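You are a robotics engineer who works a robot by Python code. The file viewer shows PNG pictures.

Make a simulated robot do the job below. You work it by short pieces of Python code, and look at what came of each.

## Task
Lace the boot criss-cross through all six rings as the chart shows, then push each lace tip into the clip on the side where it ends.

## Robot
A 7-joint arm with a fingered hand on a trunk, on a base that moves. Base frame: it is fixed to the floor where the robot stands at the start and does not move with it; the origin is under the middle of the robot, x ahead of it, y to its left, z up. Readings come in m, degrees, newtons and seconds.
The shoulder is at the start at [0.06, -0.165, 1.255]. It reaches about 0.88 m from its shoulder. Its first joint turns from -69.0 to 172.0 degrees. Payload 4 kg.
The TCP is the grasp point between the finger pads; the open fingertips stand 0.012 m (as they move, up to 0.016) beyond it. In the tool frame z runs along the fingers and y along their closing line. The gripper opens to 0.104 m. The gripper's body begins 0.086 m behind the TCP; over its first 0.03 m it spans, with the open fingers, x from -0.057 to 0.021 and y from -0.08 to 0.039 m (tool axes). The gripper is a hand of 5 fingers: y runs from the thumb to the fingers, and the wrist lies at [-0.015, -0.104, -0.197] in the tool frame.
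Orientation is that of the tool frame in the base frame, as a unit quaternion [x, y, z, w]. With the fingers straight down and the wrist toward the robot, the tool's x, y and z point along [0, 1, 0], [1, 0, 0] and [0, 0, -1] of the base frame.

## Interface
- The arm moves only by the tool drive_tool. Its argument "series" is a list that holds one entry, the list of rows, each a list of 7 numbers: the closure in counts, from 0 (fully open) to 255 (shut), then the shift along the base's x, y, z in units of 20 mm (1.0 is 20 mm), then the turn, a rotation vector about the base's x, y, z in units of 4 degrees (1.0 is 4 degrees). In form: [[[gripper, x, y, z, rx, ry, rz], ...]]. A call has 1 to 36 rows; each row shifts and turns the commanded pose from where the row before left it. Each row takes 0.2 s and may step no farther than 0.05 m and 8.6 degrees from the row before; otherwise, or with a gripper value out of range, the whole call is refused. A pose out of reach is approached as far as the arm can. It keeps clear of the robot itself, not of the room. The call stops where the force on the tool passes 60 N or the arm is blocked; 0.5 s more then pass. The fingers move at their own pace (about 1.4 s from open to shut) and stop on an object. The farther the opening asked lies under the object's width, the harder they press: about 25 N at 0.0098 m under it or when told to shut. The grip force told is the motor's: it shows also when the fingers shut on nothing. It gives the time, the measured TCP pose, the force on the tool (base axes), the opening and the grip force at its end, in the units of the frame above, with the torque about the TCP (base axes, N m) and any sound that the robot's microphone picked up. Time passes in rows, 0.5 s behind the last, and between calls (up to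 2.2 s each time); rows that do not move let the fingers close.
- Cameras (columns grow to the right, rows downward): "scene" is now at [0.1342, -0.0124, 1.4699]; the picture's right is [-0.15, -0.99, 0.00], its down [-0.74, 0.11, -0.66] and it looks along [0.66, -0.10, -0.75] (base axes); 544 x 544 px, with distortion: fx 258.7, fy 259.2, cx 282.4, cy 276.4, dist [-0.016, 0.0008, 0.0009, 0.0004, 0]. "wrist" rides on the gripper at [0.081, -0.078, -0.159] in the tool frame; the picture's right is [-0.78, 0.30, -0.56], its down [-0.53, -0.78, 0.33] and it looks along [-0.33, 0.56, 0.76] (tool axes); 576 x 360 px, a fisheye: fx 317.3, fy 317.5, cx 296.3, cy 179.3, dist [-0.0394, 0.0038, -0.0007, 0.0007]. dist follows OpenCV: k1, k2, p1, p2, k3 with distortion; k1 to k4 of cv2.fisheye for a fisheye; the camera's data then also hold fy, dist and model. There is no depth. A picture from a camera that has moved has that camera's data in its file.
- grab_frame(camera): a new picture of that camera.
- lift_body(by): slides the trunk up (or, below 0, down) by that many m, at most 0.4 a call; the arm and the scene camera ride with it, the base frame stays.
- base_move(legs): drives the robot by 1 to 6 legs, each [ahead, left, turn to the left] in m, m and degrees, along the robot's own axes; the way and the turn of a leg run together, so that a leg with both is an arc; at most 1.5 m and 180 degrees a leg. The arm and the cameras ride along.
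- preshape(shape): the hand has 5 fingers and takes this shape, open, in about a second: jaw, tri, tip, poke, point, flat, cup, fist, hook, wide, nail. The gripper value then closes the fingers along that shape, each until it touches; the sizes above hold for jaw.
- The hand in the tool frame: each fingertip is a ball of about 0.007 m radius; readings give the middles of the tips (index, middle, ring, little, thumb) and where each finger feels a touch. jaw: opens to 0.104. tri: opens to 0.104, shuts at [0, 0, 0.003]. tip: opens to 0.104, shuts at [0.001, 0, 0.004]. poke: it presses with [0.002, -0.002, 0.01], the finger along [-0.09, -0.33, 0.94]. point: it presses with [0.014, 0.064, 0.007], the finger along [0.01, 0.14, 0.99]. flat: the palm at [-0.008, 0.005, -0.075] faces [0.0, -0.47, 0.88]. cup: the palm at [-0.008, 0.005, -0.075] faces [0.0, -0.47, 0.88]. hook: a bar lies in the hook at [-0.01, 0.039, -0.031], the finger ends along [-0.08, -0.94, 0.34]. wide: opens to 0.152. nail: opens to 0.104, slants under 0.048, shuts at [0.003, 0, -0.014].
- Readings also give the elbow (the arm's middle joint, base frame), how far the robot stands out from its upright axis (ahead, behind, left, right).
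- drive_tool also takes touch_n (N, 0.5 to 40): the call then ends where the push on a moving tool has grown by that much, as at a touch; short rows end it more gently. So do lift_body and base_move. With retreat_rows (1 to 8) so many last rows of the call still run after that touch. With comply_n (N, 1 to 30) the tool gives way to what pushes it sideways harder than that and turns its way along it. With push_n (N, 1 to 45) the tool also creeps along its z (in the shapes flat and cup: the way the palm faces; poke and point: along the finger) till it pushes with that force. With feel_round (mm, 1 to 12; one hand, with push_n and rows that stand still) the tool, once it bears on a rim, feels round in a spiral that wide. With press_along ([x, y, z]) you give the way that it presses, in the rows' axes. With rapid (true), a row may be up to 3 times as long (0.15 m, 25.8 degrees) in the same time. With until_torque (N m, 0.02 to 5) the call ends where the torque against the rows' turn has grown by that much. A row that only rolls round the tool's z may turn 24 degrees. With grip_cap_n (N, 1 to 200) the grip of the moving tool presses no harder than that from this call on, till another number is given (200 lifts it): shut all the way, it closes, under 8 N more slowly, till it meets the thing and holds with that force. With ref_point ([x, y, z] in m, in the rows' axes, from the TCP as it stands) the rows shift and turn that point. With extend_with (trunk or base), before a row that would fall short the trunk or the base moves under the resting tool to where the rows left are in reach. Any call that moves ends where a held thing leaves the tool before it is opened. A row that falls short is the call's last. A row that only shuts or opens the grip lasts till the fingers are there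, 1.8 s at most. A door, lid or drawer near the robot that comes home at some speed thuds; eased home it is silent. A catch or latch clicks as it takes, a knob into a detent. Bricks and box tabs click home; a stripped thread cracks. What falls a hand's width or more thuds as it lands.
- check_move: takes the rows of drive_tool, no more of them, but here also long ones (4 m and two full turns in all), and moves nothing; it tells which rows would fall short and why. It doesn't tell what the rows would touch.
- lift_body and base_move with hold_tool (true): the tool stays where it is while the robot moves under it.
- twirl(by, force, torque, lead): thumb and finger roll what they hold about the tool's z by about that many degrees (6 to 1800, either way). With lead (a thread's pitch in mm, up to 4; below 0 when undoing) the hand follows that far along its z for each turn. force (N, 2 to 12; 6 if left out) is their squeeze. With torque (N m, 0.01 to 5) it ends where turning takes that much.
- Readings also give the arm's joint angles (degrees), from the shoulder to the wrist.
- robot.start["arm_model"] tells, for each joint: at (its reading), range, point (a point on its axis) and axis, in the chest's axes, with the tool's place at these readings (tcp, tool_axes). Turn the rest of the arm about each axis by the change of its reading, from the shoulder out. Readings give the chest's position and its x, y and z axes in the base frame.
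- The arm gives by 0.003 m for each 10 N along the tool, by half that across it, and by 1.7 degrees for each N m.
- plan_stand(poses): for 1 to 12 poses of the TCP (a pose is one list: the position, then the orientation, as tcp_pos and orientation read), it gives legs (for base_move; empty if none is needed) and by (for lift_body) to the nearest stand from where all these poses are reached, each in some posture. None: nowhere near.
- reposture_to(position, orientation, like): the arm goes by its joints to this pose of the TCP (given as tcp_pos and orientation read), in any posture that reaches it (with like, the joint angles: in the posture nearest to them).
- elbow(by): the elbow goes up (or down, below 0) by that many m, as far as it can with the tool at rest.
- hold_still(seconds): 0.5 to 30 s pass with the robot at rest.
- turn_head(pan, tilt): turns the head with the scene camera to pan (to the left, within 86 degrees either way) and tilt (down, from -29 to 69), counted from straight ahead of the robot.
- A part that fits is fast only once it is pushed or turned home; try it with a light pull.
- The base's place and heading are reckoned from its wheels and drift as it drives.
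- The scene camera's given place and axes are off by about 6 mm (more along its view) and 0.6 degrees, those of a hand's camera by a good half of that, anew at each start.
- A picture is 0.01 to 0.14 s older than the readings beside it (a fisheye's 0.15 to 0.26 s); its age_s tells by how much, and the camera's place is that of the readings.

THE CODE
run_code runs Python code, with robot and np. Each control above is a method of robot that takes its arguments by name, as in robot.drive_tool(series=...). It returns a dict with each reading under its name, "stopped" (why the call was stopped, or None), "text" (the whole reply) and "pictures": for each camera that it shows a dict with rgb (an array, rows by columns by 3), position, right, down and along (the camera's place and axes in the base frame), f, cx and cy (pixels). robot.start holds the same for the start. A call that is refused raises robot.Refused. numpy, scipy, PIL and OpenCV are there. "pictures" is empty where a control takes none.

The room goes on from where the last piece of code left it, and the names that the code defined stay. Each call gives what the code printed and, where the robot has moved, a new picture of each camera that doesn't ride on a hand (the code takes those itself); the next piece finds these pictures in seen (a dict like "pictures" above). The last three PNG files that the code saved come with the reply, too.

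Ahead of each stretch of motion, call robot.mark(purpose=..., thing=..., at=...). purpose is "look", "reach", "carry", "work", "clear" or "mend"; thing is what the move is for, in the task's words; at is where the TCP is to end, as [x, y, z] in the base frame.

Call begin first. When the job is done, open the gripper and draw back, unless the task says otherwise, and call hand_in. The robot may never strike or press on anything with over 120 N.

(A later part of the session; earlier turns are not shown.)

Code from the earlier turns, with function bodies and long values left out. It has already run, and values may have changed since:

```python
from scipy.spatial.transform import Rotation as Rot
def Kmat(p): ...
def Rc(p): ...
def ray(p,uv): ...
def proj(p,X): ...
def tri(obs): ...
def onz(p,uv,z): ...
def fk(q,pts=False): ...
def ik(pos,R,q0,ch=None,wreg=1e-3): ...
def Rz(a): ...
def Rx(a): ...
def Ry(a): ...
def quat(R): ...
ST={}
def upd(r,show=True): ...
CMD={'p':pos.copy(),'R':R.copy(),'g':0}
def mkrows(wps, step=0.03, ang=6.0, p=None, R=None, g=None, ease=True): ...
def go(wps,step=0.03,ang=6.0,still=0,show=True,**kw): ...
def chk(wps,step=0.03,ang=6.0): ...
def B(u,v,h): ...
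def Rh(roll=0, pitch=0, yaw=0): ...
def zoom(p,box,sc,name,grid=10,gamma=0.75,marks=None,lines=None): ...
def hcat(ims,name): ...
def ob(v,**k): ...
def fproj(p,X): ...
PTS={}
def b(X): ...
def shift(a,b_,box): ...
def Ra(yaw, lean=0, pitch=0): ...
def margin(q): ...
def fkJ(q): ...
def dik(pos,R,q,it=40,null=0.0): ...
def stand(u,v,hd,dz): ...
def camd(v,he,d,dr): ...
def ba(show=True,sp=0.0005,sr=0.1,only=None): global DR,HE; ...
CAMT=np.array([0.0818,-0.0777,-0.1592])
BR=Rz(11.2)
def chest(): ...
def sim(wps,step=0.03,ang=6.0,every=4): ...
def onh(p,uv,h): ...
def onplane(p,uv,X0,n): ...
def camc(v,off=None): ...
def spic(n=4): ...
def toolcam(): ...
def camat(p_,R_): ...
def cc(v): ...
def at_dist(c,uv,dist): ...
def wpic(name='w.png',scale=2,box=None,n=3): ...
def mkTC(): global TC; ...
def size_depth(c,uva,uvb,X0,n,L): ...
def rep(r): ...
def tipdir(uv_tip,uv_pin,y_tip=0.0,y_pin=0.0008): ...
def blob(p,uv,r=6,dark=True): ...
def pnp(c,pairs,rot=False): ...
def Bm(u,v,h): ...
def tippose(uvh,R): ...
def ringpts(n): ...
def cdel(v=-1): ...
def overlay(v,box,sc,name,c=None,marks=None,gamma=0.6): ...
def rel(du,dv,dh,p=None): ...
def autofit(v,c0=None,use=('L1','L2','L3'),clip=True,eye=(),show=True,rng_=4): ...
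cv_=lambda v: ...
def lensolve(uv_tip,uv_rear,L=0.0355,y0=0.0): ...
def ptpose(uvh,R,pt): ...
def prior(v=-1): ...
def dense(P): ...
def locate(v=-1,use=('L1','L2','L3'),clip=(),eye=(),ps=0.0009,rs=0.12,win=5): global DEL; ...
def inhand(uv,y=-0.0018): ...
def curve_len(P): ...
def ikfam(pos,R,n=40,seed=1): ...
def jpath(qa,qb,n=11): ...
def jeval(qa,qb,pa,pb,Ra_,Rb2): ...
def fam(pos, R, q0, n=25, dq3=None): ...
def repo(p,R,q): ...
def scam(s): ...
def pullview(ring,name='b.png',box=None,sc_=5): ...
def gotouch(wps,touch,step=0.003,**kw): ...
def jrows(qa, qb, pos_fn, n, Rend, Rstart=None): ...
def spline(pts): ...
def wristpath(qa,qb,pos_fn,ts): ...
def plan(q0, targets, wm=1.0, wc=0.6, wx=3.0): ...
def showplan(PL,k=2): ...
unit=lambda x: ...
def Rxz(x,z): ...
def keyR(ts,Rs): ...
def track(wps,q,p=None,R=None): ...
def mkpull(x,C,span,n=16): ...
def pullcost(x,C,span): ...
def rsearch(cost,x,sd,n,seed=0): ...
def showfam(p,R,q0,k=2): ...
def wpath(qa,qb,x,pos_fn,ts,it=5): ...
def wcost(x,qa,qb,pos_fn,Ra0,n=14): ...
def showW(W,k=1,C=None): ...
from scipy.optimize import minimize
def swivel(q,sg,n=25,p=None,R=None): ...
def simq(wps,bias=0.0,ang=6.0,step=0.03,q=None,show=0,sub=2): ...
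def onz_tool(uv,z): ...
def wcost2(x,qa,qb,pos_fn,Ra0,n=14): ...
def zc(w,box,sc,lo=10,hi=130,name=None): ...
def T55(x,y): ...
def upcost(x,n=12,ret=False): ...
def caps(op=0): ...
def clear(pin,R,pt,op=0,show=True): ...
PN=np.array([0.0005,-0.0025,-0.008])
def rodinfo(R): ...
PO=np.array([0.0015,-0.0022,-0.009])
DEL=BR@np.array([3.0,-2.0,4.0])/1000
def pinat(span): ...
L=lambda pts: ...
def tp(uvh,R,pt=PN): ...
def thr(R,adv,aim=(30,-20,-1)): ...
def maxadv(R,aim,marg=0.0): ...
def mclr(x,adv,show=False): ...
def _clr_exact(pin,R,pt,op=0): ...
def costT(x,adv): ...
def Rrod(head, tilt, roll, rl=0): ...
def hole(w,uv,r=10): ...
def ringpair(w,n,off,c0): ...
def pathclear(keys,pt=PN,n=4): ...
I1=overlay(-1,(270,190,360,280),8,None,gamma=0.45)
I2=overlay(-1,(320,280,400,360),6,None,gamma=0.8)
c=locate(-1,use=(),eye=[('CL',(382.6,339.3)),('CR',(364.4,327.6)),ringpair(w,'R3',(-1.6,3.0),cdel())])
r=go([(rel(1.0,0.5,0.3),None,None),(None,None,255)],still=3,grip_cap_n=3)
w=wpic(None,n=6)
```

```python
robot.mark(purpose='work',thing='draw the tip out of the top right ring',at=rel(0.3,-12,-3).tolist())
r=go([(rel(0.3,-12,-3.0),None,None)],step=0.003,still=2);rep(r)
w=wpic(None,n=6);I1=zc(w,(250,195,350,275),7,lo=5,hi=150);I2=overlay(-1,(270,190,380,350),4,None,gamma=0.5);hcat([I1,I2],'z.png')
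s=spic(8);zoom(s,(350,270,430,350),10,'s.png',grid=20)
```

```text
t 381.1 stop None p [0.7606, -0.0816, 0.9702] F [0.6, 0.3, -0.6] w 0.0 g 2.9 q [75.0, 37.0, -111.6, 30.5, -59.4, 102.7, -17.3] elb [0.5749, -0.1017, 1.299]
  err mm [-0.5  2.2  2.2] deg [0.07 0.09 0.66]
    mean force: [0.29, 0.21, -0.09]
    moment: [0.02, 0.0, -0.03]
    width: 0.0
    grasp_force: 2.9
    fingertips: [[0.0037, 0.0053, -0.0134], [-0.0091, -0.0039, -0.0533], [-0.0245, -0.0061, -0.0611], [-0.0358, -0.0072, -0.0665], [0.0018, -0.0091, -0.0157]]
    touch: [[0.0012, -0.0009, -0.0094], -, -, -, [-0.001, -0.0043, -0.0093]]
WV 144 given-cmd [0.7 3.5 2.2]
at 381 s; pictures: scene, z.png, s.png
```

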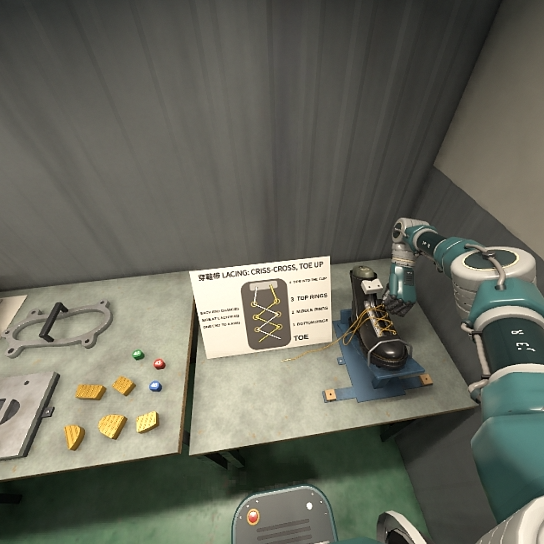

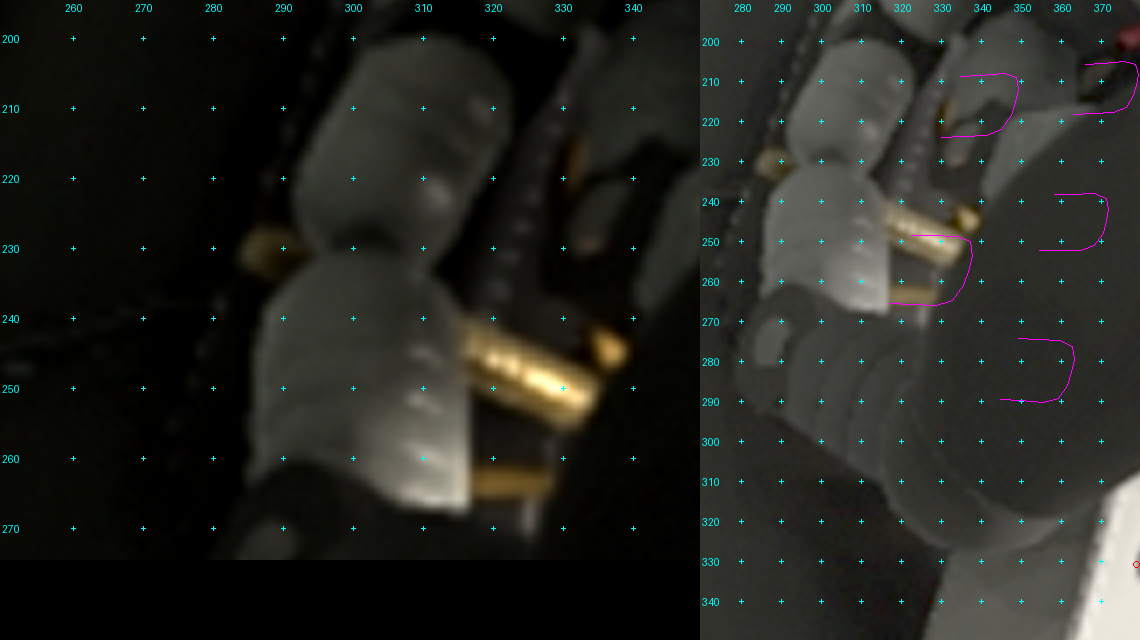

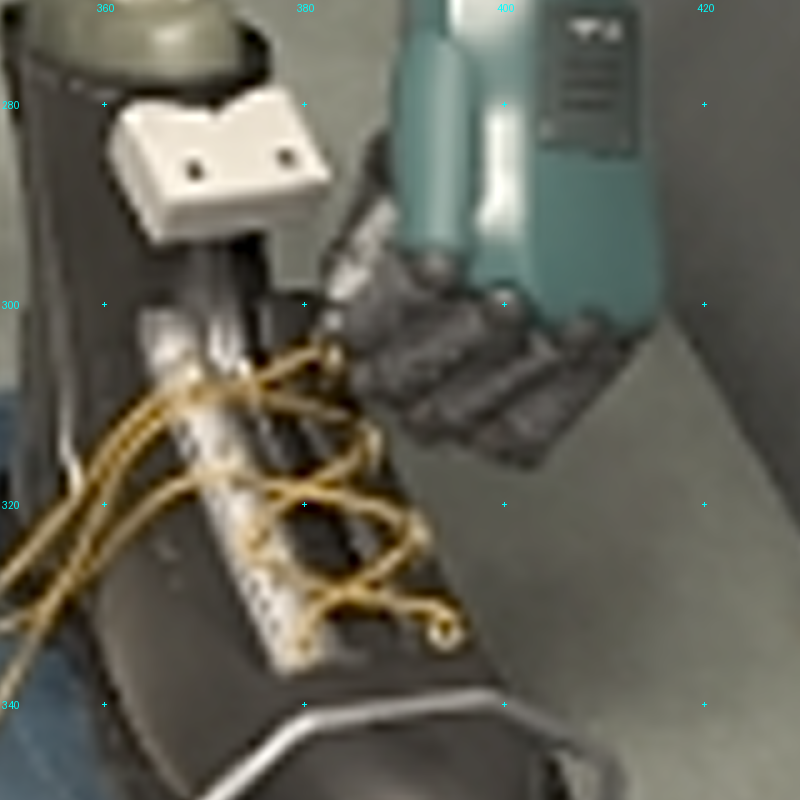

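```python
robot.mark(purpose='reach',thing='rear half of the tip at the top right ring',at=rel(0,11,3).tolist())
r=go([(None,None,229)],still=3);rep(r)
w=wpic(None,n=4);I1=zc(w,(250,195,350,275),7,lo=5,hi=150)
r=go([(rel(0,7.5,2.6),None,None)],step=0.003,still=2);rep(r)
w=wpic(None,n=6);I2=zc(w,(250,195,350,275),7,lo=5,hi=150);hcat([I1,I2],'z.png')
overlay(-1,(260,190,410,355),6,'z2.png',gamma=0.5)
```

```text
t 382.9 stop None p [0.7608, -0.0817, 0.9705] F [-0.2, -1.1, 0.4] w 0.0109 g 0.1 q [75.0, 37.0, -111.6, 30.5, -59.4, 102.7, -17.3] elb [0.5749, -0.1017, 1.299]
  err mm [-0.3  2.1  2.5] deg [ 0.08 -0.04  0.48]
    mean force: [0.03, -0.2, 0.01]
    moment: [-0.01, 0.0, 0.01]
    width: 0.0109
    grasp_force: 0.1
    fingertips: [[0.0027, 0.0133, -0.013], [-0.0093, -0.004, -0.0482], [-0.0248, -0.0069, -0.0559], [-0.036, -0.0085, -0.0622], [0.0023, -0.0147, -0.0145]]
WV 145 given-cmd [1.3 3.5 2.3]
t 384.0 stop None p [0.7602, -0.0767, 0.9734] F [-1.2, -0.3, 0.4] w 0.0109 g 0.0 q [75.8, 37.8, -111.5, 33.5, -59.3, 102.1, -15.2] elb [0.5714, -0.1082, 1.3037]
  err mm [ 0.5 -0.3  2.8] deg [ 0.08 -0.04  0.48]
    mean force: [0.04, 0.25, -0.14]
    moment: [0.0, 0.0, -0.04]
    width: 0.0109
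    grasp_force: 0.0
    fingertips: [[0.0027, 0.0133, -0.013], [-0.0093, -0.004, -0.0482], [-0.0248, -0.0069, -0.0559], [-0.036, -0.0085, -0.0622], [0.0023, -0.0147, -0.0145]]
WV 146 given-cmd [1.1 2.9 2.4]
at 384 s; pictures: scene, z.png, z2.png
```

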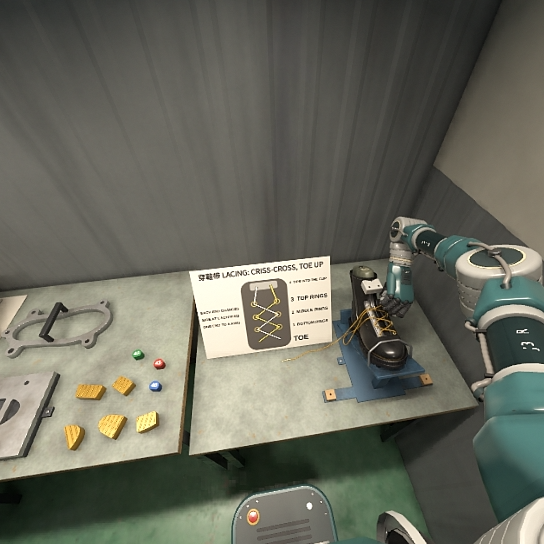

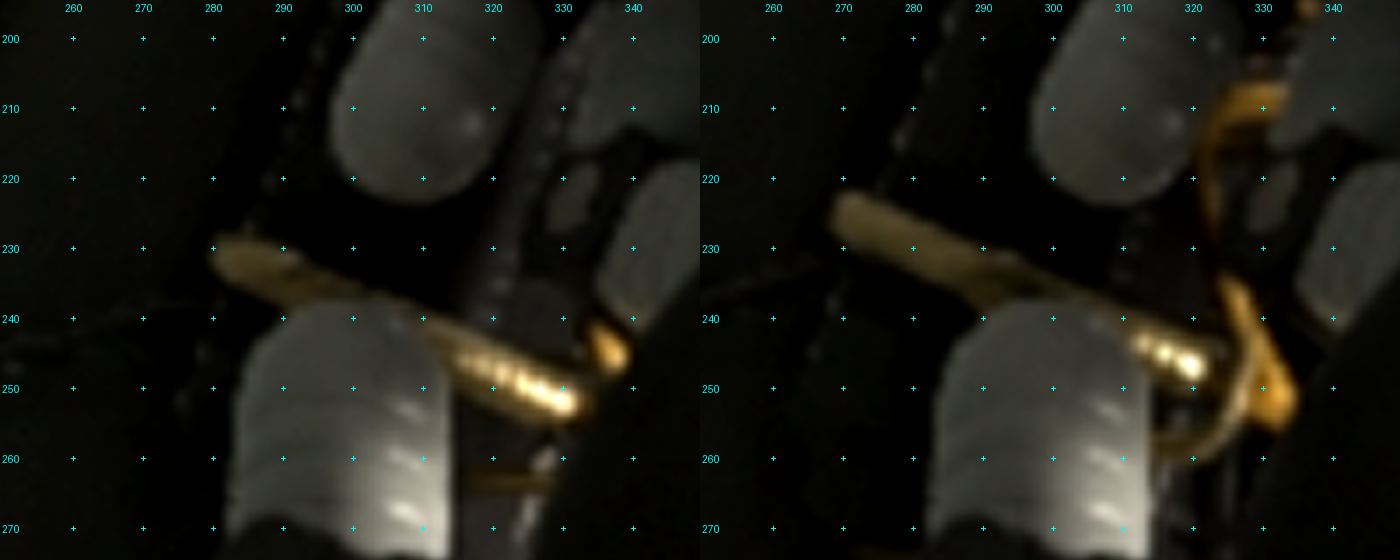

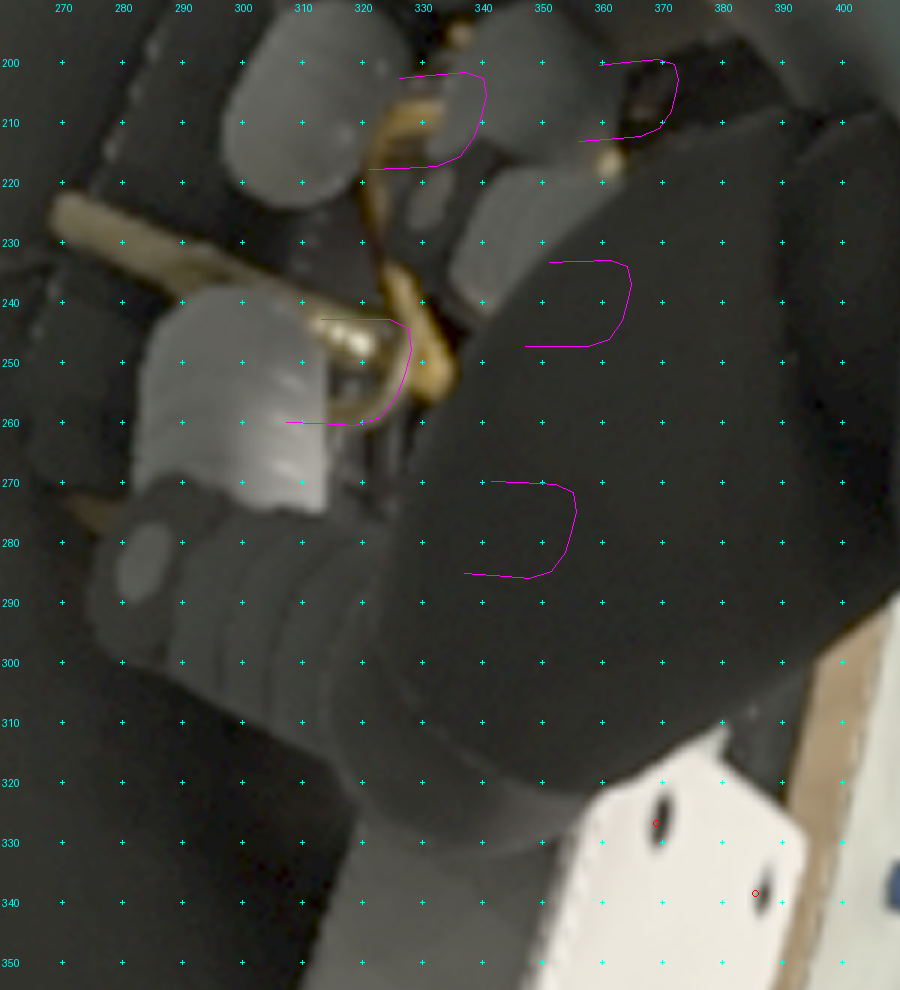

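```python
c=locate(-1,use=(),eye=[('CL',(386.8,338.3)),('CR',(369.7,326.3)),ringpair(w,'R3',(-0.3,-0.6),cdel())])
print('PO',b(CMD['p']+DEL+CMD['R']@PO))
for u_ in (26,27,28,29,30):
    P_=[b(onplane(c,uv,Bm(u_,0,0),BR[:,0])) for uv in ((268.2,224.2),(299,238.3),(323,248))];print(u_,np.round(P_,1).tolist(),np.linalg.norm(P_[0]-P_[2]).round(1),np.degrees(np.arctan2(P_[2][2]-P_[0][2],P_[2][1]-P_[0][1])).round(1))
zc(w,(260,210,340,270),13,lo=5,hi=110,name='z.png')
```

```text
DEL [0.3 1.5 1. ] vs prior [ 0.3 -0.6 -1.3] rms 0.29 NP [ 25.8 -34.8  -1.7]
PO [ 27.6372 -31.8651  -6.9485]
26 [[26.0, -43.9, -22.4], [26.0, -27.3, -10.5], [26.0, -15.1, -0.1]] 36.4 37.6
27 [[27.0, -45.5, -20.6], [27.0, -29.0, -8.8], [27.0, -17.0, 1.3]] 35.9 37.6
28 [[28.0, -47.0, -18.8], [28.0, -30.7, -7.2], [28.0, -18.9, 2.8]] 35.4 37.6
29 [[29.0, -48.5, -17.1], [29.0, -32.5, -5.6], [29.0, -20.8, 4.3]] 34.9 37.6
30 [[30.0, -50.0, -15.3], [30.0, -34.2, -4.0], [30.0, -22.7, 5.7]] 34.5 37.6
at 384 s; pictures: z.png
```

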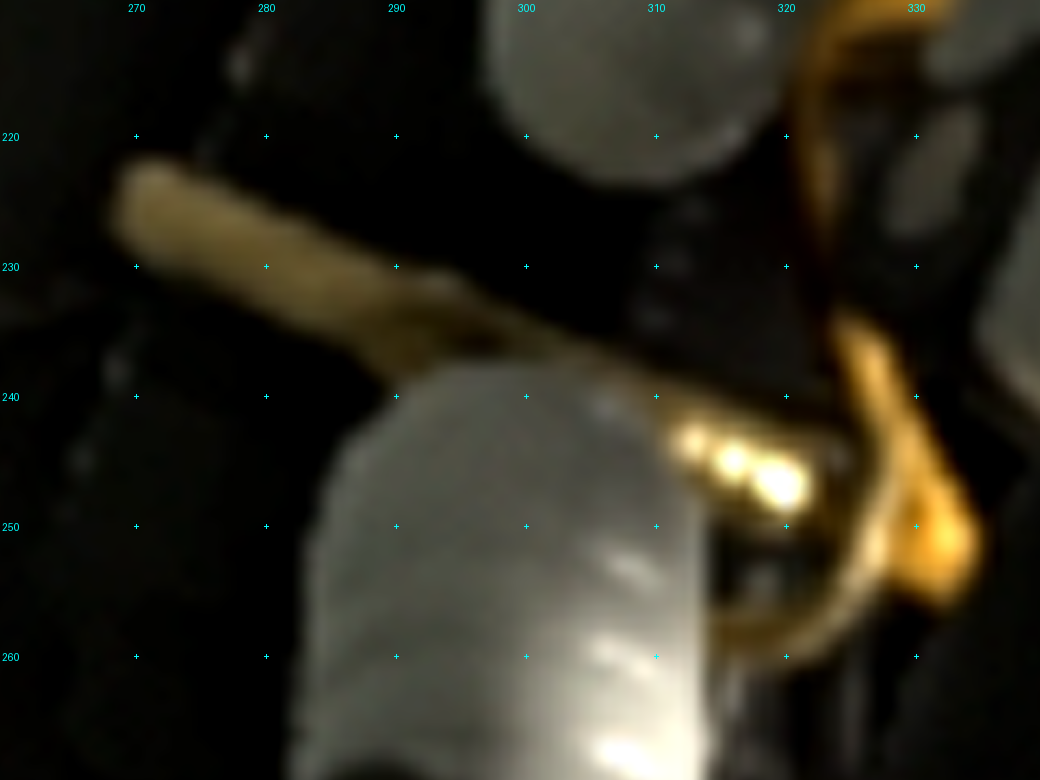

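```python
tg=np.array([28.3,-26.6,-4.2]);clear(tg,CMD['R'],PO,11)
r=gotouch([ptpose(tg,CMD['R'],PO)],2.5,step=0.002);rep(r);print(r['stopped'],b(CMD['p']+DEL+CMD['R']@PO))
w=wpic(None,n=6);zc(w,(250,200,340,270),11,lo=5,hi=110,name='z.png')
overlay(-1,(250,190,410,355),5,'z2.png',gamma=0.5)
```

```text
[ 28.3 -26.6  -4.2] {'clip': (0.3, 'thumb1'), 'stay': (-1.8, 'index0'), 'R2': (2.1, 'index0'), 'R3': (1.7, 'thumb0')}
t 384.9 stop None p [0.7607, -0.0727, 0.9769] F [-0.6, -1.0, -0.4] w 0.0109 g 0.0 q [76.3, 38.2, -111.4, 35.2, -59.3, 101.9, -13.9] elb [0.571, -0.107, 1.3064]
    moment: [0.04, 0.01, -0.04]
    width: 0.0109
    grasp_force: 0.0
    fingertips: [[0.0027, 0.0133, -0.013], [-0.0093, -0.004, -0.0482], [-0.0248, -0.0069, -0.0559], [-0.036, -0.0085, -0.0622], [0.0031, -0.0143, -0.015]]
    touch: [-, -, -, -, [-0.0072, -0.037, -0.0274]]
None [ 28.3 -26.6  -4.2]
WV 147 given-cmd [1.  1.5 2. ]
at 385 s; pictures: scene, z.png, z2.png
```

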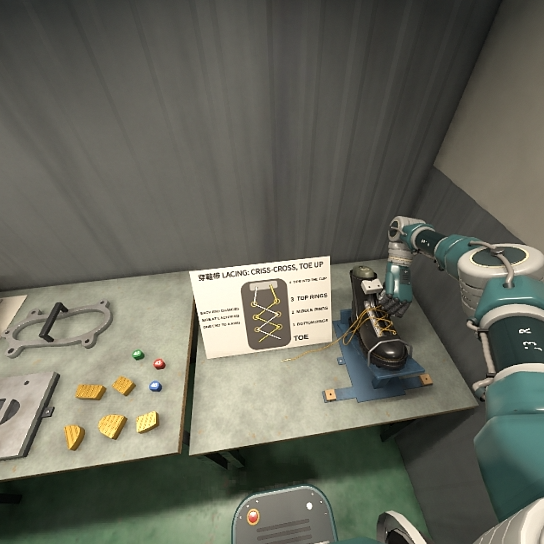

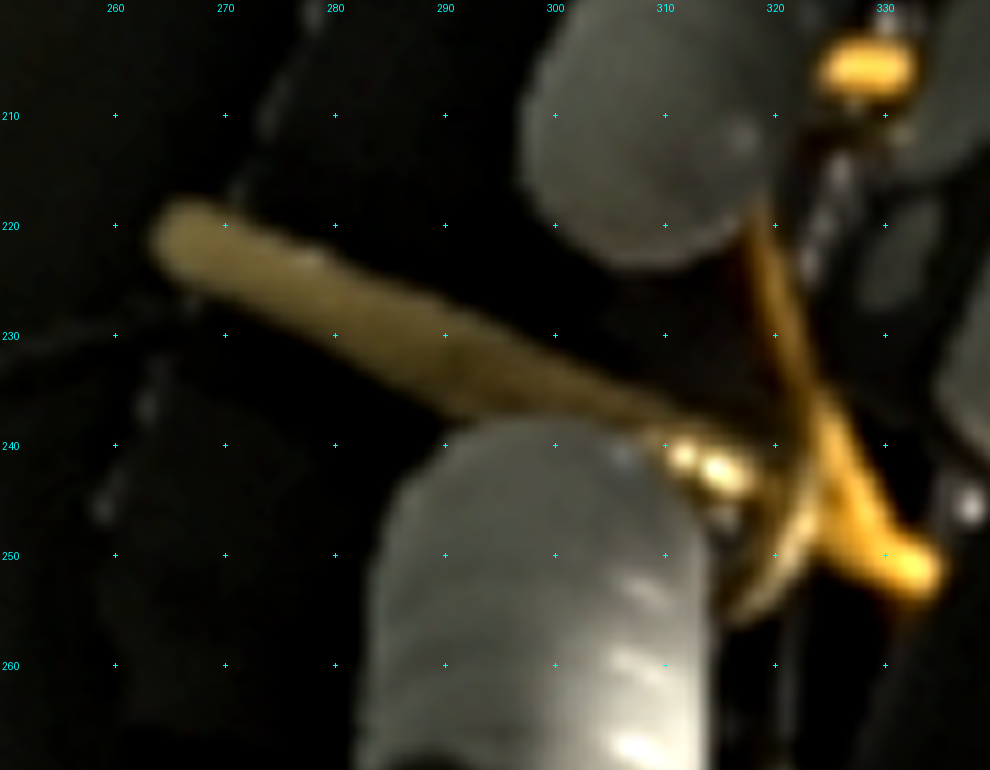

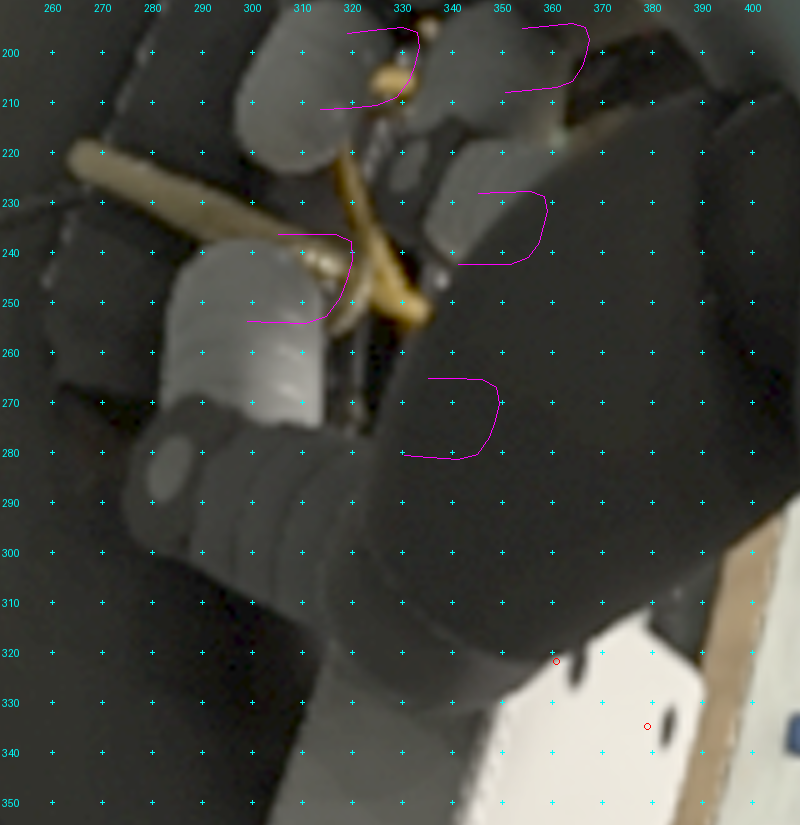

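```python
r=go([(None,None,255)],still=3,grip_cap_n=3);rep(r)
w=wpic(None,n=6);zc(w,(250,200,340,270),11,lo=5,hi=110,name='z.png')
```

```text
t 386.5 stop None p [0.7608, -0.0723, 0.9772] F [0.5, -0.4, -0.2] w 0.0 g 2.5 q [76.3, 38.2, -111.4, 35.1, -59.3, 101.9, -14.0] elb [0.571, -0.107, 1.3064]
  err mm [ 1.5 -1.2  3.9] deg [ 0.08 -0.07  0.64]
    mean force: [0.24, -0.81, 0.03]
    moment: [0.0, 0.01, -0.04]
    width: 0.0
    grasp_force: 2.5
    fingertips: [[0.0037, 0.0031, -0.0132], [-0.0083, -0.0029, -0.0532], [-0.025, -0.0062, -0.0604], [-0.0368, -0.007, -0.0655], [0.0035, -0.0101, -0.015]]
    touch: [[0.0003, -0.0015, -0.0081], -, -, -, [-0.0005, -0.0043, -0.0073]]
WV 148 given-cmd [1.3 2.  2.3]
at 387 s; pictures: scene, z.png
```

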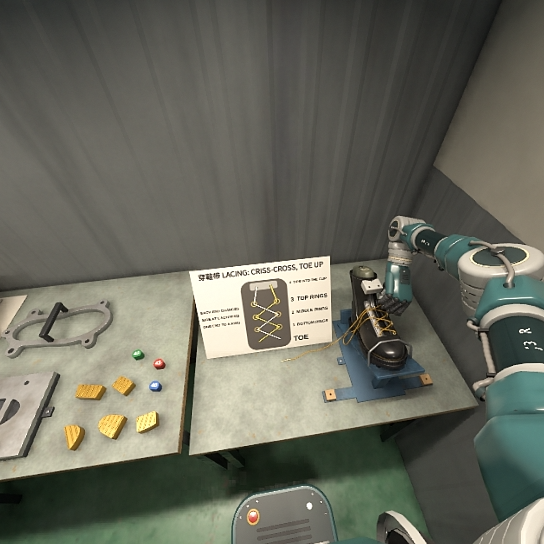

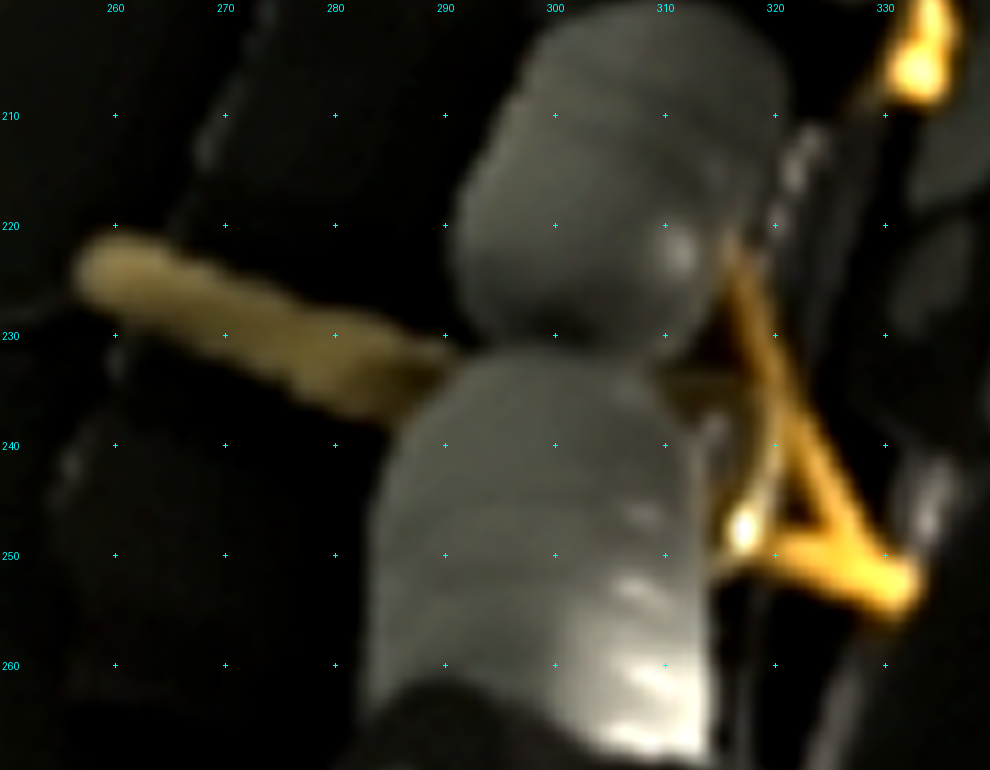

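```python
for z in (-0.003,-0.005,-0.0077): onz_tool((256.5,223.3),z)
o,Rb_=chest()
rng=np.random.default_rng(0)
def allfam(p,R,n=14):
    out=[]
    for k in range(n):
        q0_=np.array([60,60,-90,100,0,0,0.])+rng.uniform(-1,1,7)*np.array([30,20,30,20,150,80,150])
        q,e,_=dik(Rb_.T@(p-o),Rb_.T@R,q0_,80)
        if e<5e-4 and not any(np.abs(np.array(F_)-q).max(1).min()<12 for F_ in out):
            F_=fam(p,R,q)
            if F_: out.append(F_)
    return out
for yaw in (60,90,115,135):
    R=Ra(yaw,-84,0);p=Bm(70.3,-13.5,67)-R@PN;print('yaw',yaw,'cam',np.round(b(p+R@CAMT)),'wrist',np.round(b(p+R@np.array([-0.015,-0.104,-0.197]))))
    for F_ in allfam(p,R):
        F_=[q for q in F_ if -135<q[2]<-40];F_.sort(key=lambda q:q[2])
        for q in F_[::max(1,len(F_)//4)]: print('   ',np.round(q).astype(int),round(margin(q)),'elb',np.round(b(o+Rb_@fkJ(q)[3][3])))
        print('   -')
```

```text
tool [26.7 -5.6 -3. ]
tool [27.4 -6.5 -5. ]
tool [28.4 -7.7 -7.7]
yaw 60 cam [-105.    1.    2.] wrist [-142.   -8.  102.]
    [  76   69 -128  102  117   54 -117] 19 elb [-302. -144.  345.]
    [  58   72 -106  102  114   48 -121] 41 elb [-330. -150.  321.]
    [  40   73  -83  102  112   42 -124] 42 elb [-352. -150.  299.]
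    [  21   71  -61  102  110   36 -128] 42 elb [-375. -147.  274.]
   -
   -
    [  62   72 -111  102  -65  -49   60] 36 elb [-325. -149.  325.]
    [ 50  73 -96 102 -67 -45  57] 42 elb [-340. -150.  310.]
    [ 37  72 -81 102 -68 -42  55] 42 elb [-355. -150.  296.]
    [ 25  71 -65 102 -69 -38  53] 42 elb [-370. -148.  279.]
    [ 14  69 -50 102 -71 -33  50] 42 elb [-387. -143.  259.]
   -
   -
yaw 90 cam [-89. -89.   2.] wrist [-116. -115.  102.]
    [  77   72 -128   85   60   50  -69] 19 elb [-316. -150.  351.]
    [  60   74 -106   85   51   45  -64] 41 elb [-338. -154.  330.]
    [ 43  75 -84  85  43  41 -59] 59 elb [-356. -155.  312.]
    [ 26  73 -63  85  33  38 -53] 59 elb [-372. -153.  291.]
    [ 12  70 -42  85  19  35 -44] 59 elb [-390. -147.  266.]
   -
   -
    [  80   71 -133   85 -118  -51  111] 14 elb [-310. -148.  355.]
    [  64   74 -111   85 -127  -46  115] 36 elb [-334. -154.  335.]
    [  47   75  -89   85 -135  -42  120] 29 elb [-352. -155.  316.]
    [  30   74  -67   85 -145  -39  126] 19 elb [-369. -153.  296.]
    [  15   71  -47   85 -158  -36  134] 6 elb [-386. -148.  272.]
   -
   -
yaw 115 cam [ -42. -149.    2.] wrist [ -56. -184.  102.]
    [  77   62 -133   60 -143  -76  134] 14 elb [-264. -124.  338.]
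    [  73   63 -126   60 -147  -74  136] 17 elb [-273. -128.  331.]
    [  69   64 -118   60 -152  -73  138] 12 elb [-282. -130.  323.]
    [  65   65 -110   60 -156  -72  140] 8 elb [-289. -132.  316.]
    [  60   66 -103   60 -160  -71  142] 4 elb [-296. -133.  308.]
    [  56   66  -95   60 -164  -71  144] 0 elb [-303. -134.  300.]
   -
    [  74   63 -128   60   34   75  -44] 19 elb [-271. -127.  333.]
    [  62   65 -105   60   21   72  -38] 42 elb [-294. -133.  310.]
    [ 48  66 -82  60   9  70 -32] 45 elb [-313. -134.  286.]
    [ 35  64 -59  60  -4  70 -25] 45 elb [-329. -129.  260.]
   -
    [ 25  60 -41  60 164 -71 161] 0 elb [-341. -120.  233.]
   -
yaw 135 cam [  11. -179.    2.] wrist [  10. -217.  102.]
    [  50   47  -62   24  158 -106  156] 6 elb [-237.  -67.  240.]
    [  49   46  -54   24  152 -106  157] 9 elb [-238.  -65.  235.]
    [  47   45  -47   24  146 -107  159] 8 elb [-239.  -62.  230.]
   -
    [  67   45 -132   24   33  107  -37] 8 elb [-208.  -63.  279.]
    [  62   47 -109   24   15  105  -33] 10 elb [-220.  -69.  269.]
    [ 56  48 -86  24  -3 105 -28] 10 elb [-230.  -70.  255.]
    [ 50  47 -63  24 -21 105 -24] 10 elb [-237.  -67.  241.]
    [ 46  44 -40  24 -39 108 -20] 7 elb [-240.  -60.  226.]
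   -
    [  67   45 -133   24 -146 -107  143] 8 elb [-207.  -62.  279.]
    [  65   46 -126   24 -152 -106  145] 9 elb [-211.  -65.  276.]
    [  64   47 -118   24 -158 -106  146] 6 elb [-215.  -67.  273.]
    [  62   47 -111   24 -164 -105  147] 0 elb [-219.  -69.  269.]
   -
at 387 s; pictures: none, as the robot has not moved
```

```python
C3R=Bm(30,-20,0)
Rs=CMD['R'].copy();axis_=unit(np.array([1.0,-12,-4.5]))
P1=rel(*(axis_*13));P2=rel(1,-32,-4)
qs=dik(Rb_.T@(P2-o),Rb_.T@Ra(178,-9,5),ST['q'].copy(),40)[0];Rs2=Ra(178,-9,5);print(np.round(qs))
Rclip=Ra(98,-84,0);pclip=Bm(70.3,-13.5,85)-Rclip@PN
qclip=min(fam(pclip,Rclip,[60,74,-106,85,51,45,-64]),key=lambda q:abs(q[2]+108));print(np.round(qclip))
def mkpf(az,el):
    d_=np.array([-np.sin(np.radians(az))*np.cos(np.radians(el)),-np.cos(np.radians(az))*np.cos(np.radians(el)),np.sin(np.radians(el))])
    E=np.array([30,-20,0])+d_*340;M=np.array([30,-20,0])+d_*150+np.array([15,-25,-18])
    return spline([P2,Bm(*M),Bm(*E)]),E,d_
def pullcost(x,pf_,n=10,show=False):
    qb=qs.copy();qb[[2,4,5,6]]=x[:4]
    ts=np.linspace(0,1,n+1)[1:];W=wpath(qs,qb,x[4:],pf_,ts,4);c=0;qp=qs;Rp=Rs2
    for t,(p,R,q,P) in zip(ts,W):
        al=np.degrees(np.arccos(np.clip(R[:,0]@unit(p-C3R),-1,1)))
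        c+=max(0,al-(38-12*t))**2*0.05+max(0,18-margin(q))**2*0.1+np.linalg.norm(p-pf_(t))*3000
        c+=max(0,-215-b(p+R@CAMT)[1])**2*0.01+max(0,-195-b(P[5])[1])**2*0.01+max(0,-175-b(P[3])[1])**2*0.01
        c+=np.sum((q-qp)**2)*0.002+np.degrees(Rot.from_matrix(R@Rp.T).magnitude())**2*0.004;qp=q;Rp=R
    c+=(np.sum((q-qclip)**2)*0.002+np.degrees(Rot.from_matrix(R@Rclip.T).magnitude())**2*0.004)/14
    return c
RES={}
for az,el in ((0,68),(45,55),(60,42),(65,28)):
    pf_,E,d_=mkpf(az,el)
    o_=minimize(pullcost,np.r_[-112,-90,80,10,np.zeros(8)],args=(pf_,),method='BFGS',options=dict(maxiter=30,eps=0.05))
    qb=qs.copy();qb[[2,4,5,6]]=o_.x[:4];W=wpath(qs,qb,o_.x[4:],pf_,np.linspace(0,1,21)[1:],5);RES[(az,el)]=(o_.x,W,pf_,E,d_)
    print(az,el,np.round(E),round(o_.fun,1));showW(W,5)
```

```text
[  79.   42. -114.   42.  -64.   95.   -5.]
[  65.   74. -109.   81.   38.   50.  -52.]
0 68 [  30. -147.  315.] 17.1
4 [ 40 -84  64] [  93   49 -119   67  -84   94   11] x [ 0.14 -0.97  0.19] z [ 0.22 -0.16 -0.96] cam [  91 -125  248] wr [ 96 -20 271] 
9 [  45 -108  147] [ 105   57 -121   87 -102   95   19] x [ 0.21 -0.87  0.45] z [ 0.44 -0.32 -0.84] cam [ 60 -99 341] wr [ 46   7 338] 
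14 [  41 -129  231] [ 117   67 -122  101 -114   97   19] x [ 0.18 -0.79  0.59] z [ 0.64 -0.36 -0.68] cam [ 12 -97 421] wr [-11   6 401] 
19 [  30 -147  315] [ 128   76 -121  110 -122   97   17] x [ 0.08 -0.75  0.66] z [ 0.79 -0.35 -0.5 ] cam [ -43 -110  492] wr [-65  -9 463] 
45 55 [-108. -158.  279.] 28.8
4 [  2 -88  58] [  93   54 -118   73  -82   94   22] x [-0.04 -0.98  0.2 ] z [ 0.18 -0.21 -0.96] cam [  46 -135  243] wr [ 69 -32 264] 
9 [ -28 -116  133] [ 102   73 -115  105 -108   94   39] x [-0.09 -0.9   0.42] z [ 0.52 -0.4  -0.76] cam [ -52 -114  326] wr [-40  -7 328] 
14 [ -66 -138  206] [ 106   90 -111  125 -126   97   41] x [-0.17 -0.84  0.52] z [ 0.73 -0.46 -0.5 ] cam [-144 -110  382] wr [-138   -3  369] 
19 [-108 -158  278] [ 125  103 -112  133 -127  104   32] x [-0.25 -0.83  0.5 ] z [ 0.79 -0.48 -0.4 ] cam [-209 -127  442] wr [-200  -21  429] 
60 42 [-189. -146.  228.] 1596.0
4 [-22 -85  46] [  90   63 -114   71  -70   91   -1] x [ 0.07 -0.98 -0.2 ] z [ 0.21  0.21 -0.96] cam [  26 -196  199] wr [  38 -109  260] 
9 [ -74 -110  108] [ 102   85 -113   94  -77   88    2] x [ 0.06 -0.98 -0.21] z [ 0.45  0.22 -0.87] cam [ -70 -228  264] wr [ -69 -143  329] 
14 [-130 -130  168] [ 120  115 -113  113  -84   84    6] x [-0.07 -0.95 -0.3 ] z [ 0.79  0.13 -0.6 ] cam [-214 -251  297] wr [-221 -171  368] 
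19 [-153 -103  220] [ 148  152 -112  129  -90   80   10] x [-0.11 -0.8  -0.59] z [ 0.99 -0.1  -0.05] cam [-322 -198  243] wr [-350 -132  323] 
65 28 [-242. -147.  160.] 16.3
4 [-38 -86  27] [  87   62 -113   75  -74   89   24] x [-0.25 -0.97  0.01] z [ 0.18 -0.05 -0.98] cam [ -12 -175  199] wr [ 31 -86 240] 
9 [-104 -111   71] [  99   76 -119   95  -82   91   46] x [-0.46 -0.87  0.17] z [ 0.18 -0.28 -0.94] cam [-103 -169  258] wr [-42 -85 285] 
14 [-172 -131  116] [ 111   96 -119  110  -88   95   60] x [-0.69 -0.71  0.12] z [ 0.22 -0.37 -0.9 ] cam [-211 -176  301] wr [-134 -109  335] 
19 [-242 -147  160] [ 106  115 -102  125  -93   98   67] x [-0.84 -0.54  0.03] z [ 0.28 -0.49 -0.83] cam [-320 -166  337] wr [-237 -114  381]
at 387 s; pictures: none, as the robot has not moved
```

```python
xU,WU3,pfU,EU,dU=RES[(0,68)]
def backcost(x,qa,qb,pf_,Ra0,n=14):
    W=wpath(qa,qb,x,pf_,np.linspace(0,1,n+1)[1:],3);c=0;qp=qa;Rp=Ra0
    for t,(p,R,q,P) in zip(np.linspace(0,1,n+1)[1:],W):
        g=-R[2]
        c+=400*max(0,0.1-g[2])**2+np.linalg.norm(p-pf_(t))*3000
        c+=max(0,-215-b(p+R@CAMT)[1])**2*0.01+max(0,-190-b(P[5])[1])**2*0.01+max(0,18-margin(q))**2*0.2+max(0,-175-b(P[3])[1])**2*0.01
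        c+=0.02*np.exp(-(q[5]/18)**2)*max(0,abs(q[4])-25)**2
        c+=np.sum((q-qp)**2)*0.002+np.degrees(Rot.from_matrix(R@Rp.T).magnitude())**2*0.004;qp=q;Rp=R
    return c
qE=WU3[-1][2];RE=WU3[-1][1]
pfB=spline([WU3[-1][0],Bm(45,-115,210),Bm(62,-65,125),pclip+np.array([0,0,0.005])])
o_=minimize(backcost,np.zeros(12),args=(qE,qclip,pfB,RE),method='BFGS',options=dict(maxiter=30,eps=0.05));print(o_.fun,np.round(o_.x))
xB=o_.x;WB=wpath(qE,qclip,xB,pfB,np.linspace(0,1,31)[1:]);showW(WB,2,C3R)
```

```text
15.020359088305565 [  1. -17. -10.  22.  -0. -29. -24.  37.  -3. -14. -19.  21.]
1 [  32 -143  298] [ 128   78 -120  108 -116   92   18] x [ 0.05 -0.85  0.52] z [ 0.81 -0.27 -0.52] cam [ -47 -134  476] wr [-67 -29 463] span 0.322
3 [  35 -138  280] [ 127   81 -119  106 -110   86   20] x [ 0.01 -0.93  0.37] z [ 0.83 -0.2  -0.53] cam [ -52 -157  454] wr [-70 -51 458] span 0.304
5 [  37 -133  262] [ 125   83 -118  104 -104   80   21] x [-0.03 -0.98  0.21] z [ 0.85 -0.14 -0.52] cam [ -58 -178  426] wr [-73 -74 448] span 0.286
7 [  40 -127  245] [ 122   85 -117  103  -98   73   22] x [-0.08 -1.    0.04] z [ 0.87 -0.09 -0.49] cam [ -66 -195  394] wr [-78 -95 432] span 0.267
9 [  42 -121  227] [ 119   88 -116  102  -92   66   24] x [-0.12 -0.98 -0.12] z [ 0.89 -0.06 -0.46] cam [ -74 -206  359] wr [ -84 -113  411] span 0.249
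11 [  45 -115  210] [ 115   89 -116  100  -85   59   24] x [-0.16 -0.95 -0.28] z [ 0.9  -0.03 -0.43] cam [ -81 -213  322] wr [ -89 -129  388] span 0.231
13 [  48 -108  192] [ 111   90 -115   98  -77   53   22] x [-0.19 -0.89 -0.42] z [ 0.91 -0.   -0.41] cam [ -85 -216  286] wr [ -91 -143  364] span 0.212
15 [  51 -100  175] [ 106   89 -115   96  -65   48   17] x [-0.21 -0.81 -0.55] z [ 0.92  0.04 -0.4 ] cam [ -85 -218  251] wr [ -91 -156  339] span 0.194
17 [ 54 -91 159] [ 102   88 -115   92  -51   45    9] x [-0.22 -0.72 -0.66] z [ 0.92  0.08 -0.39] cam [ -84 -217  217] wr [ -89 -169  313] span 0.176
19 [ 57 -81 143] [  97   86 -115   89  -36   43   -1] x [-0.22 -0.61 -0.76] z [ 0.92  0.12 -0.37] cam [ -83 -212  182] wr [ -87 -178  284] span 0.158
21 [ 61 -70 130] [  91   84 -115   86  -20   43  -11] x [-0.22 -0.5  -0.84] z [ 0.93  0.16 -0.34] cam [ -81 -203  148] wr [ -87 -183  254] span 0.142
23 [ 65 -57 118] [  85   82 -114   84   -5   44  -22] x [-0.2  -0.38 -0.9 ] z [ 0.94  0.19 -0.29] cam [ -80 -188  115] wr [ -88 -182  222] span 0.128
25 [ 69 -42 107] [  79   80 -113   82   10   45  -32] x [-0.18 -0.26 -0.95] z [ 0.95  0.2  -0.23] cam [ -78 -168   84] wr [ -91 -175  190] span 0.116
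27 [ 73 -26  98] [  72   78 -111   81   24   48  -42] x [-0.14 -0.14 -0.98] z [ 0.97  0.18 -0.16] cam [ -77 -142   53] wr [ -95 -162  157] span 0.108
29 [ 78 -10  90] [  66   75 -109   82   38   50  -52] x [-0.1  -0.01 -1.  ] z [ 0.99  0.14 -0.1 ] cam [ -76 -110   24] wr [-101 -141  124] span 0.102
at 387 s; pictures: none, as the robot has not moved
```

```python
wp=[(P1,None,None,0.0035),(P2,Rs2,None,0.006)]
print(simq(wp+[(p,R,None) for p,R,_,_ in WU3],show=4,ang=4)[1])
robot.mark(purpose='work',thing='pull the lace through the top right ring',at=WU3[-1][0].tolist())
r=go(wp,ang=3);rep(r)
w=wpic('w.png',n=4)
s=spic(8);zoom(s,(330,270,430,360),10,'s.png',grid=20)
```

```text
3 e0.0000 [  74   36 -111   28  -59  103  -18] [ 27. -36. -18.] elb [-158.  -16.  306.]
7 e0.0000 [  79   42 -114   42  -64   95   -5] [ 27. -56. -17.] elb [-173.  -44.  330.]
11 e0.0000 [  85   44 -118   52  -71   94    1] [ 33. -67.  15.] elb [-178.  -57.  360.]
15 e0.0000 [  92   47 -121   62  -78   93    8] [ 38. -78.  48.] elb [-187.  -69.  387.]
19 e0.0000 [  98   50 -123   71  -86   92   13] [ 42. -89.  80.] elb [-200.  -81.  410.]
23 e0.0000 [ 106   55 -125   83  -96   93   18] [  45. -104.  130.] elb [-225. -100.  435.]
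27 e0.0000 [ 115   62 -127   96 -108   94   20] [  44. -121.  197.] elb [-269. -125.  454.]
31 e0.0000 [ 124   70 -126  105 -117   96   19] [  37. -136.  264.] elb [-317. -147.  454.]
6.17253933482607e-09
t 388.6 stop None p [0.767, -0.1019, 0.9726] F [0.0, -0.4, 0.4] w 0.0 g 3.0 q [79.1, 42.5, -113.9, 43.3, -64.6, 94.9, -5.0] elb [0.5651, -0.1283, 1.3208]
  err mm [0.5 0.4 3.3] deg [ 0.12 -0.28  0.66]
    moment: [0.02, 0.01, 0.0]
    width: 0.0
    grasp_force: 3.0
    fingertips: [[0.0037, 0.0031, -0.0132], [-0.0083, -0.0029, -0.0532], [-0.025, -0.0062, -0.0604], [-0.0368, -0.007, -0.0655], [0.0035, -0.0101, -0.015]]
    touch: [[0.0004, -0.0012, -0.0082], -, -, -, [-0.0005, -0.005, -0.0061]]
WV 149 given-cmd [0.8 1.4 2.1]
at 389 s; pictures: scene, w.png, s.png
```

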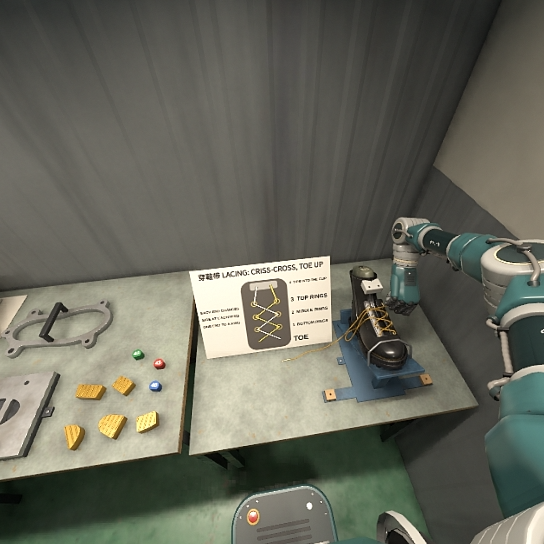

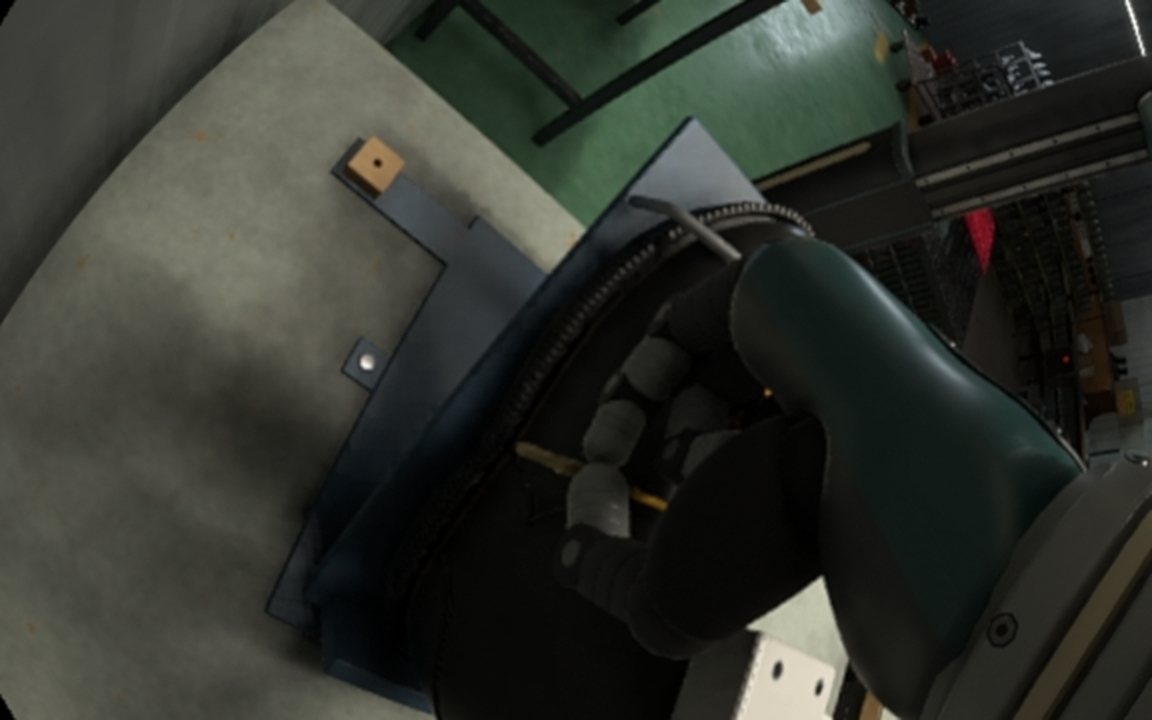

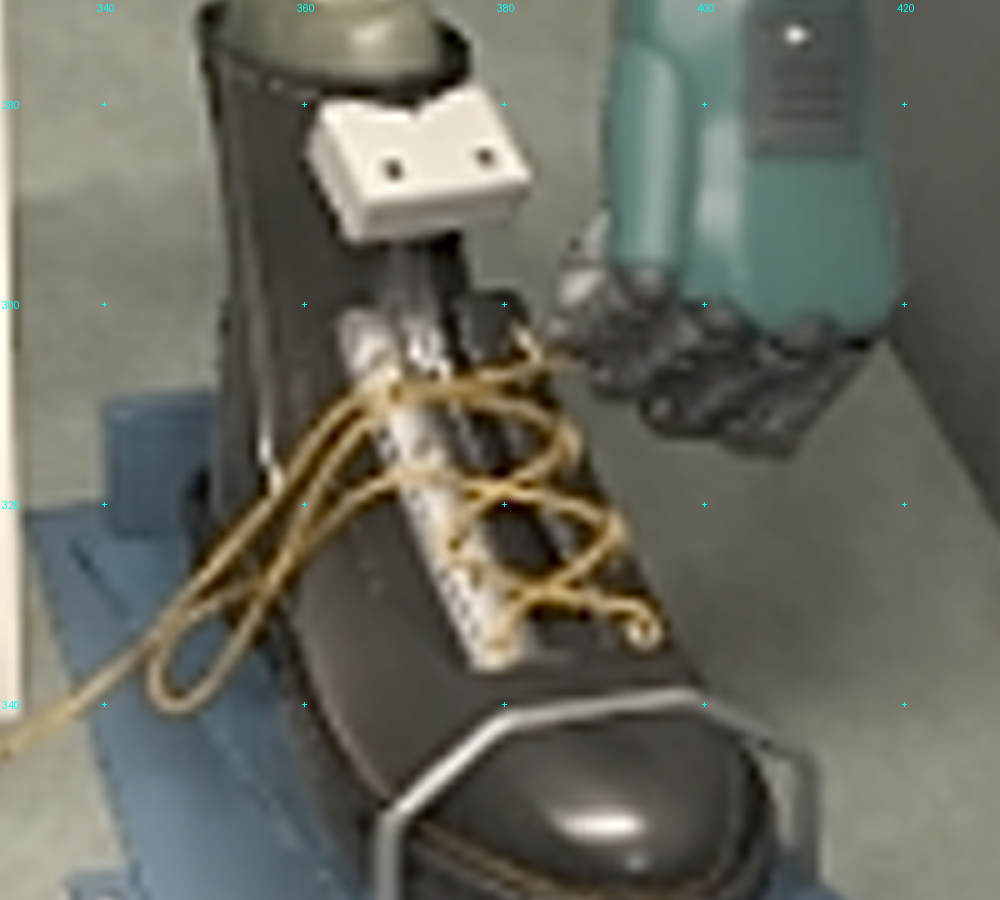

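```python
wp=[(p,R,None) for p,R,_,_ in WU3[:14]]
r=go(wp,ang=5,step=0.02);rep(r);print('span',np.linalg.norm(CMD['p']+DEL+CMD['R']@PN-C3R))
w=wpic('w.png',n=4)
s=spic(8);zoom(s,(330,260,430,350),10,'s.png',grid=20)
```

```text
t 391.9 stop None p [0.7945, -0.1674, 1.2032] F [0.5, -0.9, -0.1] w 0.0 g 2.8 q [115.6, 64.7, -123.4, 98.9, -112.0, 96.5, 19.7] elb [0.474, -0.2349, 1.4378]
  err mm [-0.3  0.1  2.9] deg [-0.24  0.17  0.33]
    moment: [0.02, -0.02, 0.02]
    width: 0.0
    grasp_force: 2.8
    fingertips: [[0.0037, 0.0031, -0.0132], [-0.0083, -0.0029, -0.0532], [-0.025, -0.0062, -0.0604], [-0.0368, -0.007, -0.0655], [0.0035, -0.0101, -0.015]]
    touch: [[0.0002, -0.0012, -0.0082], -, -, -, [-0.0002, -0.0055, -0.007]]
span 0.2433840787619297
WV 150 given-cmd [0.6 1.5 1.4]
at 392 s; pictures: scene, w.png, s.png
```

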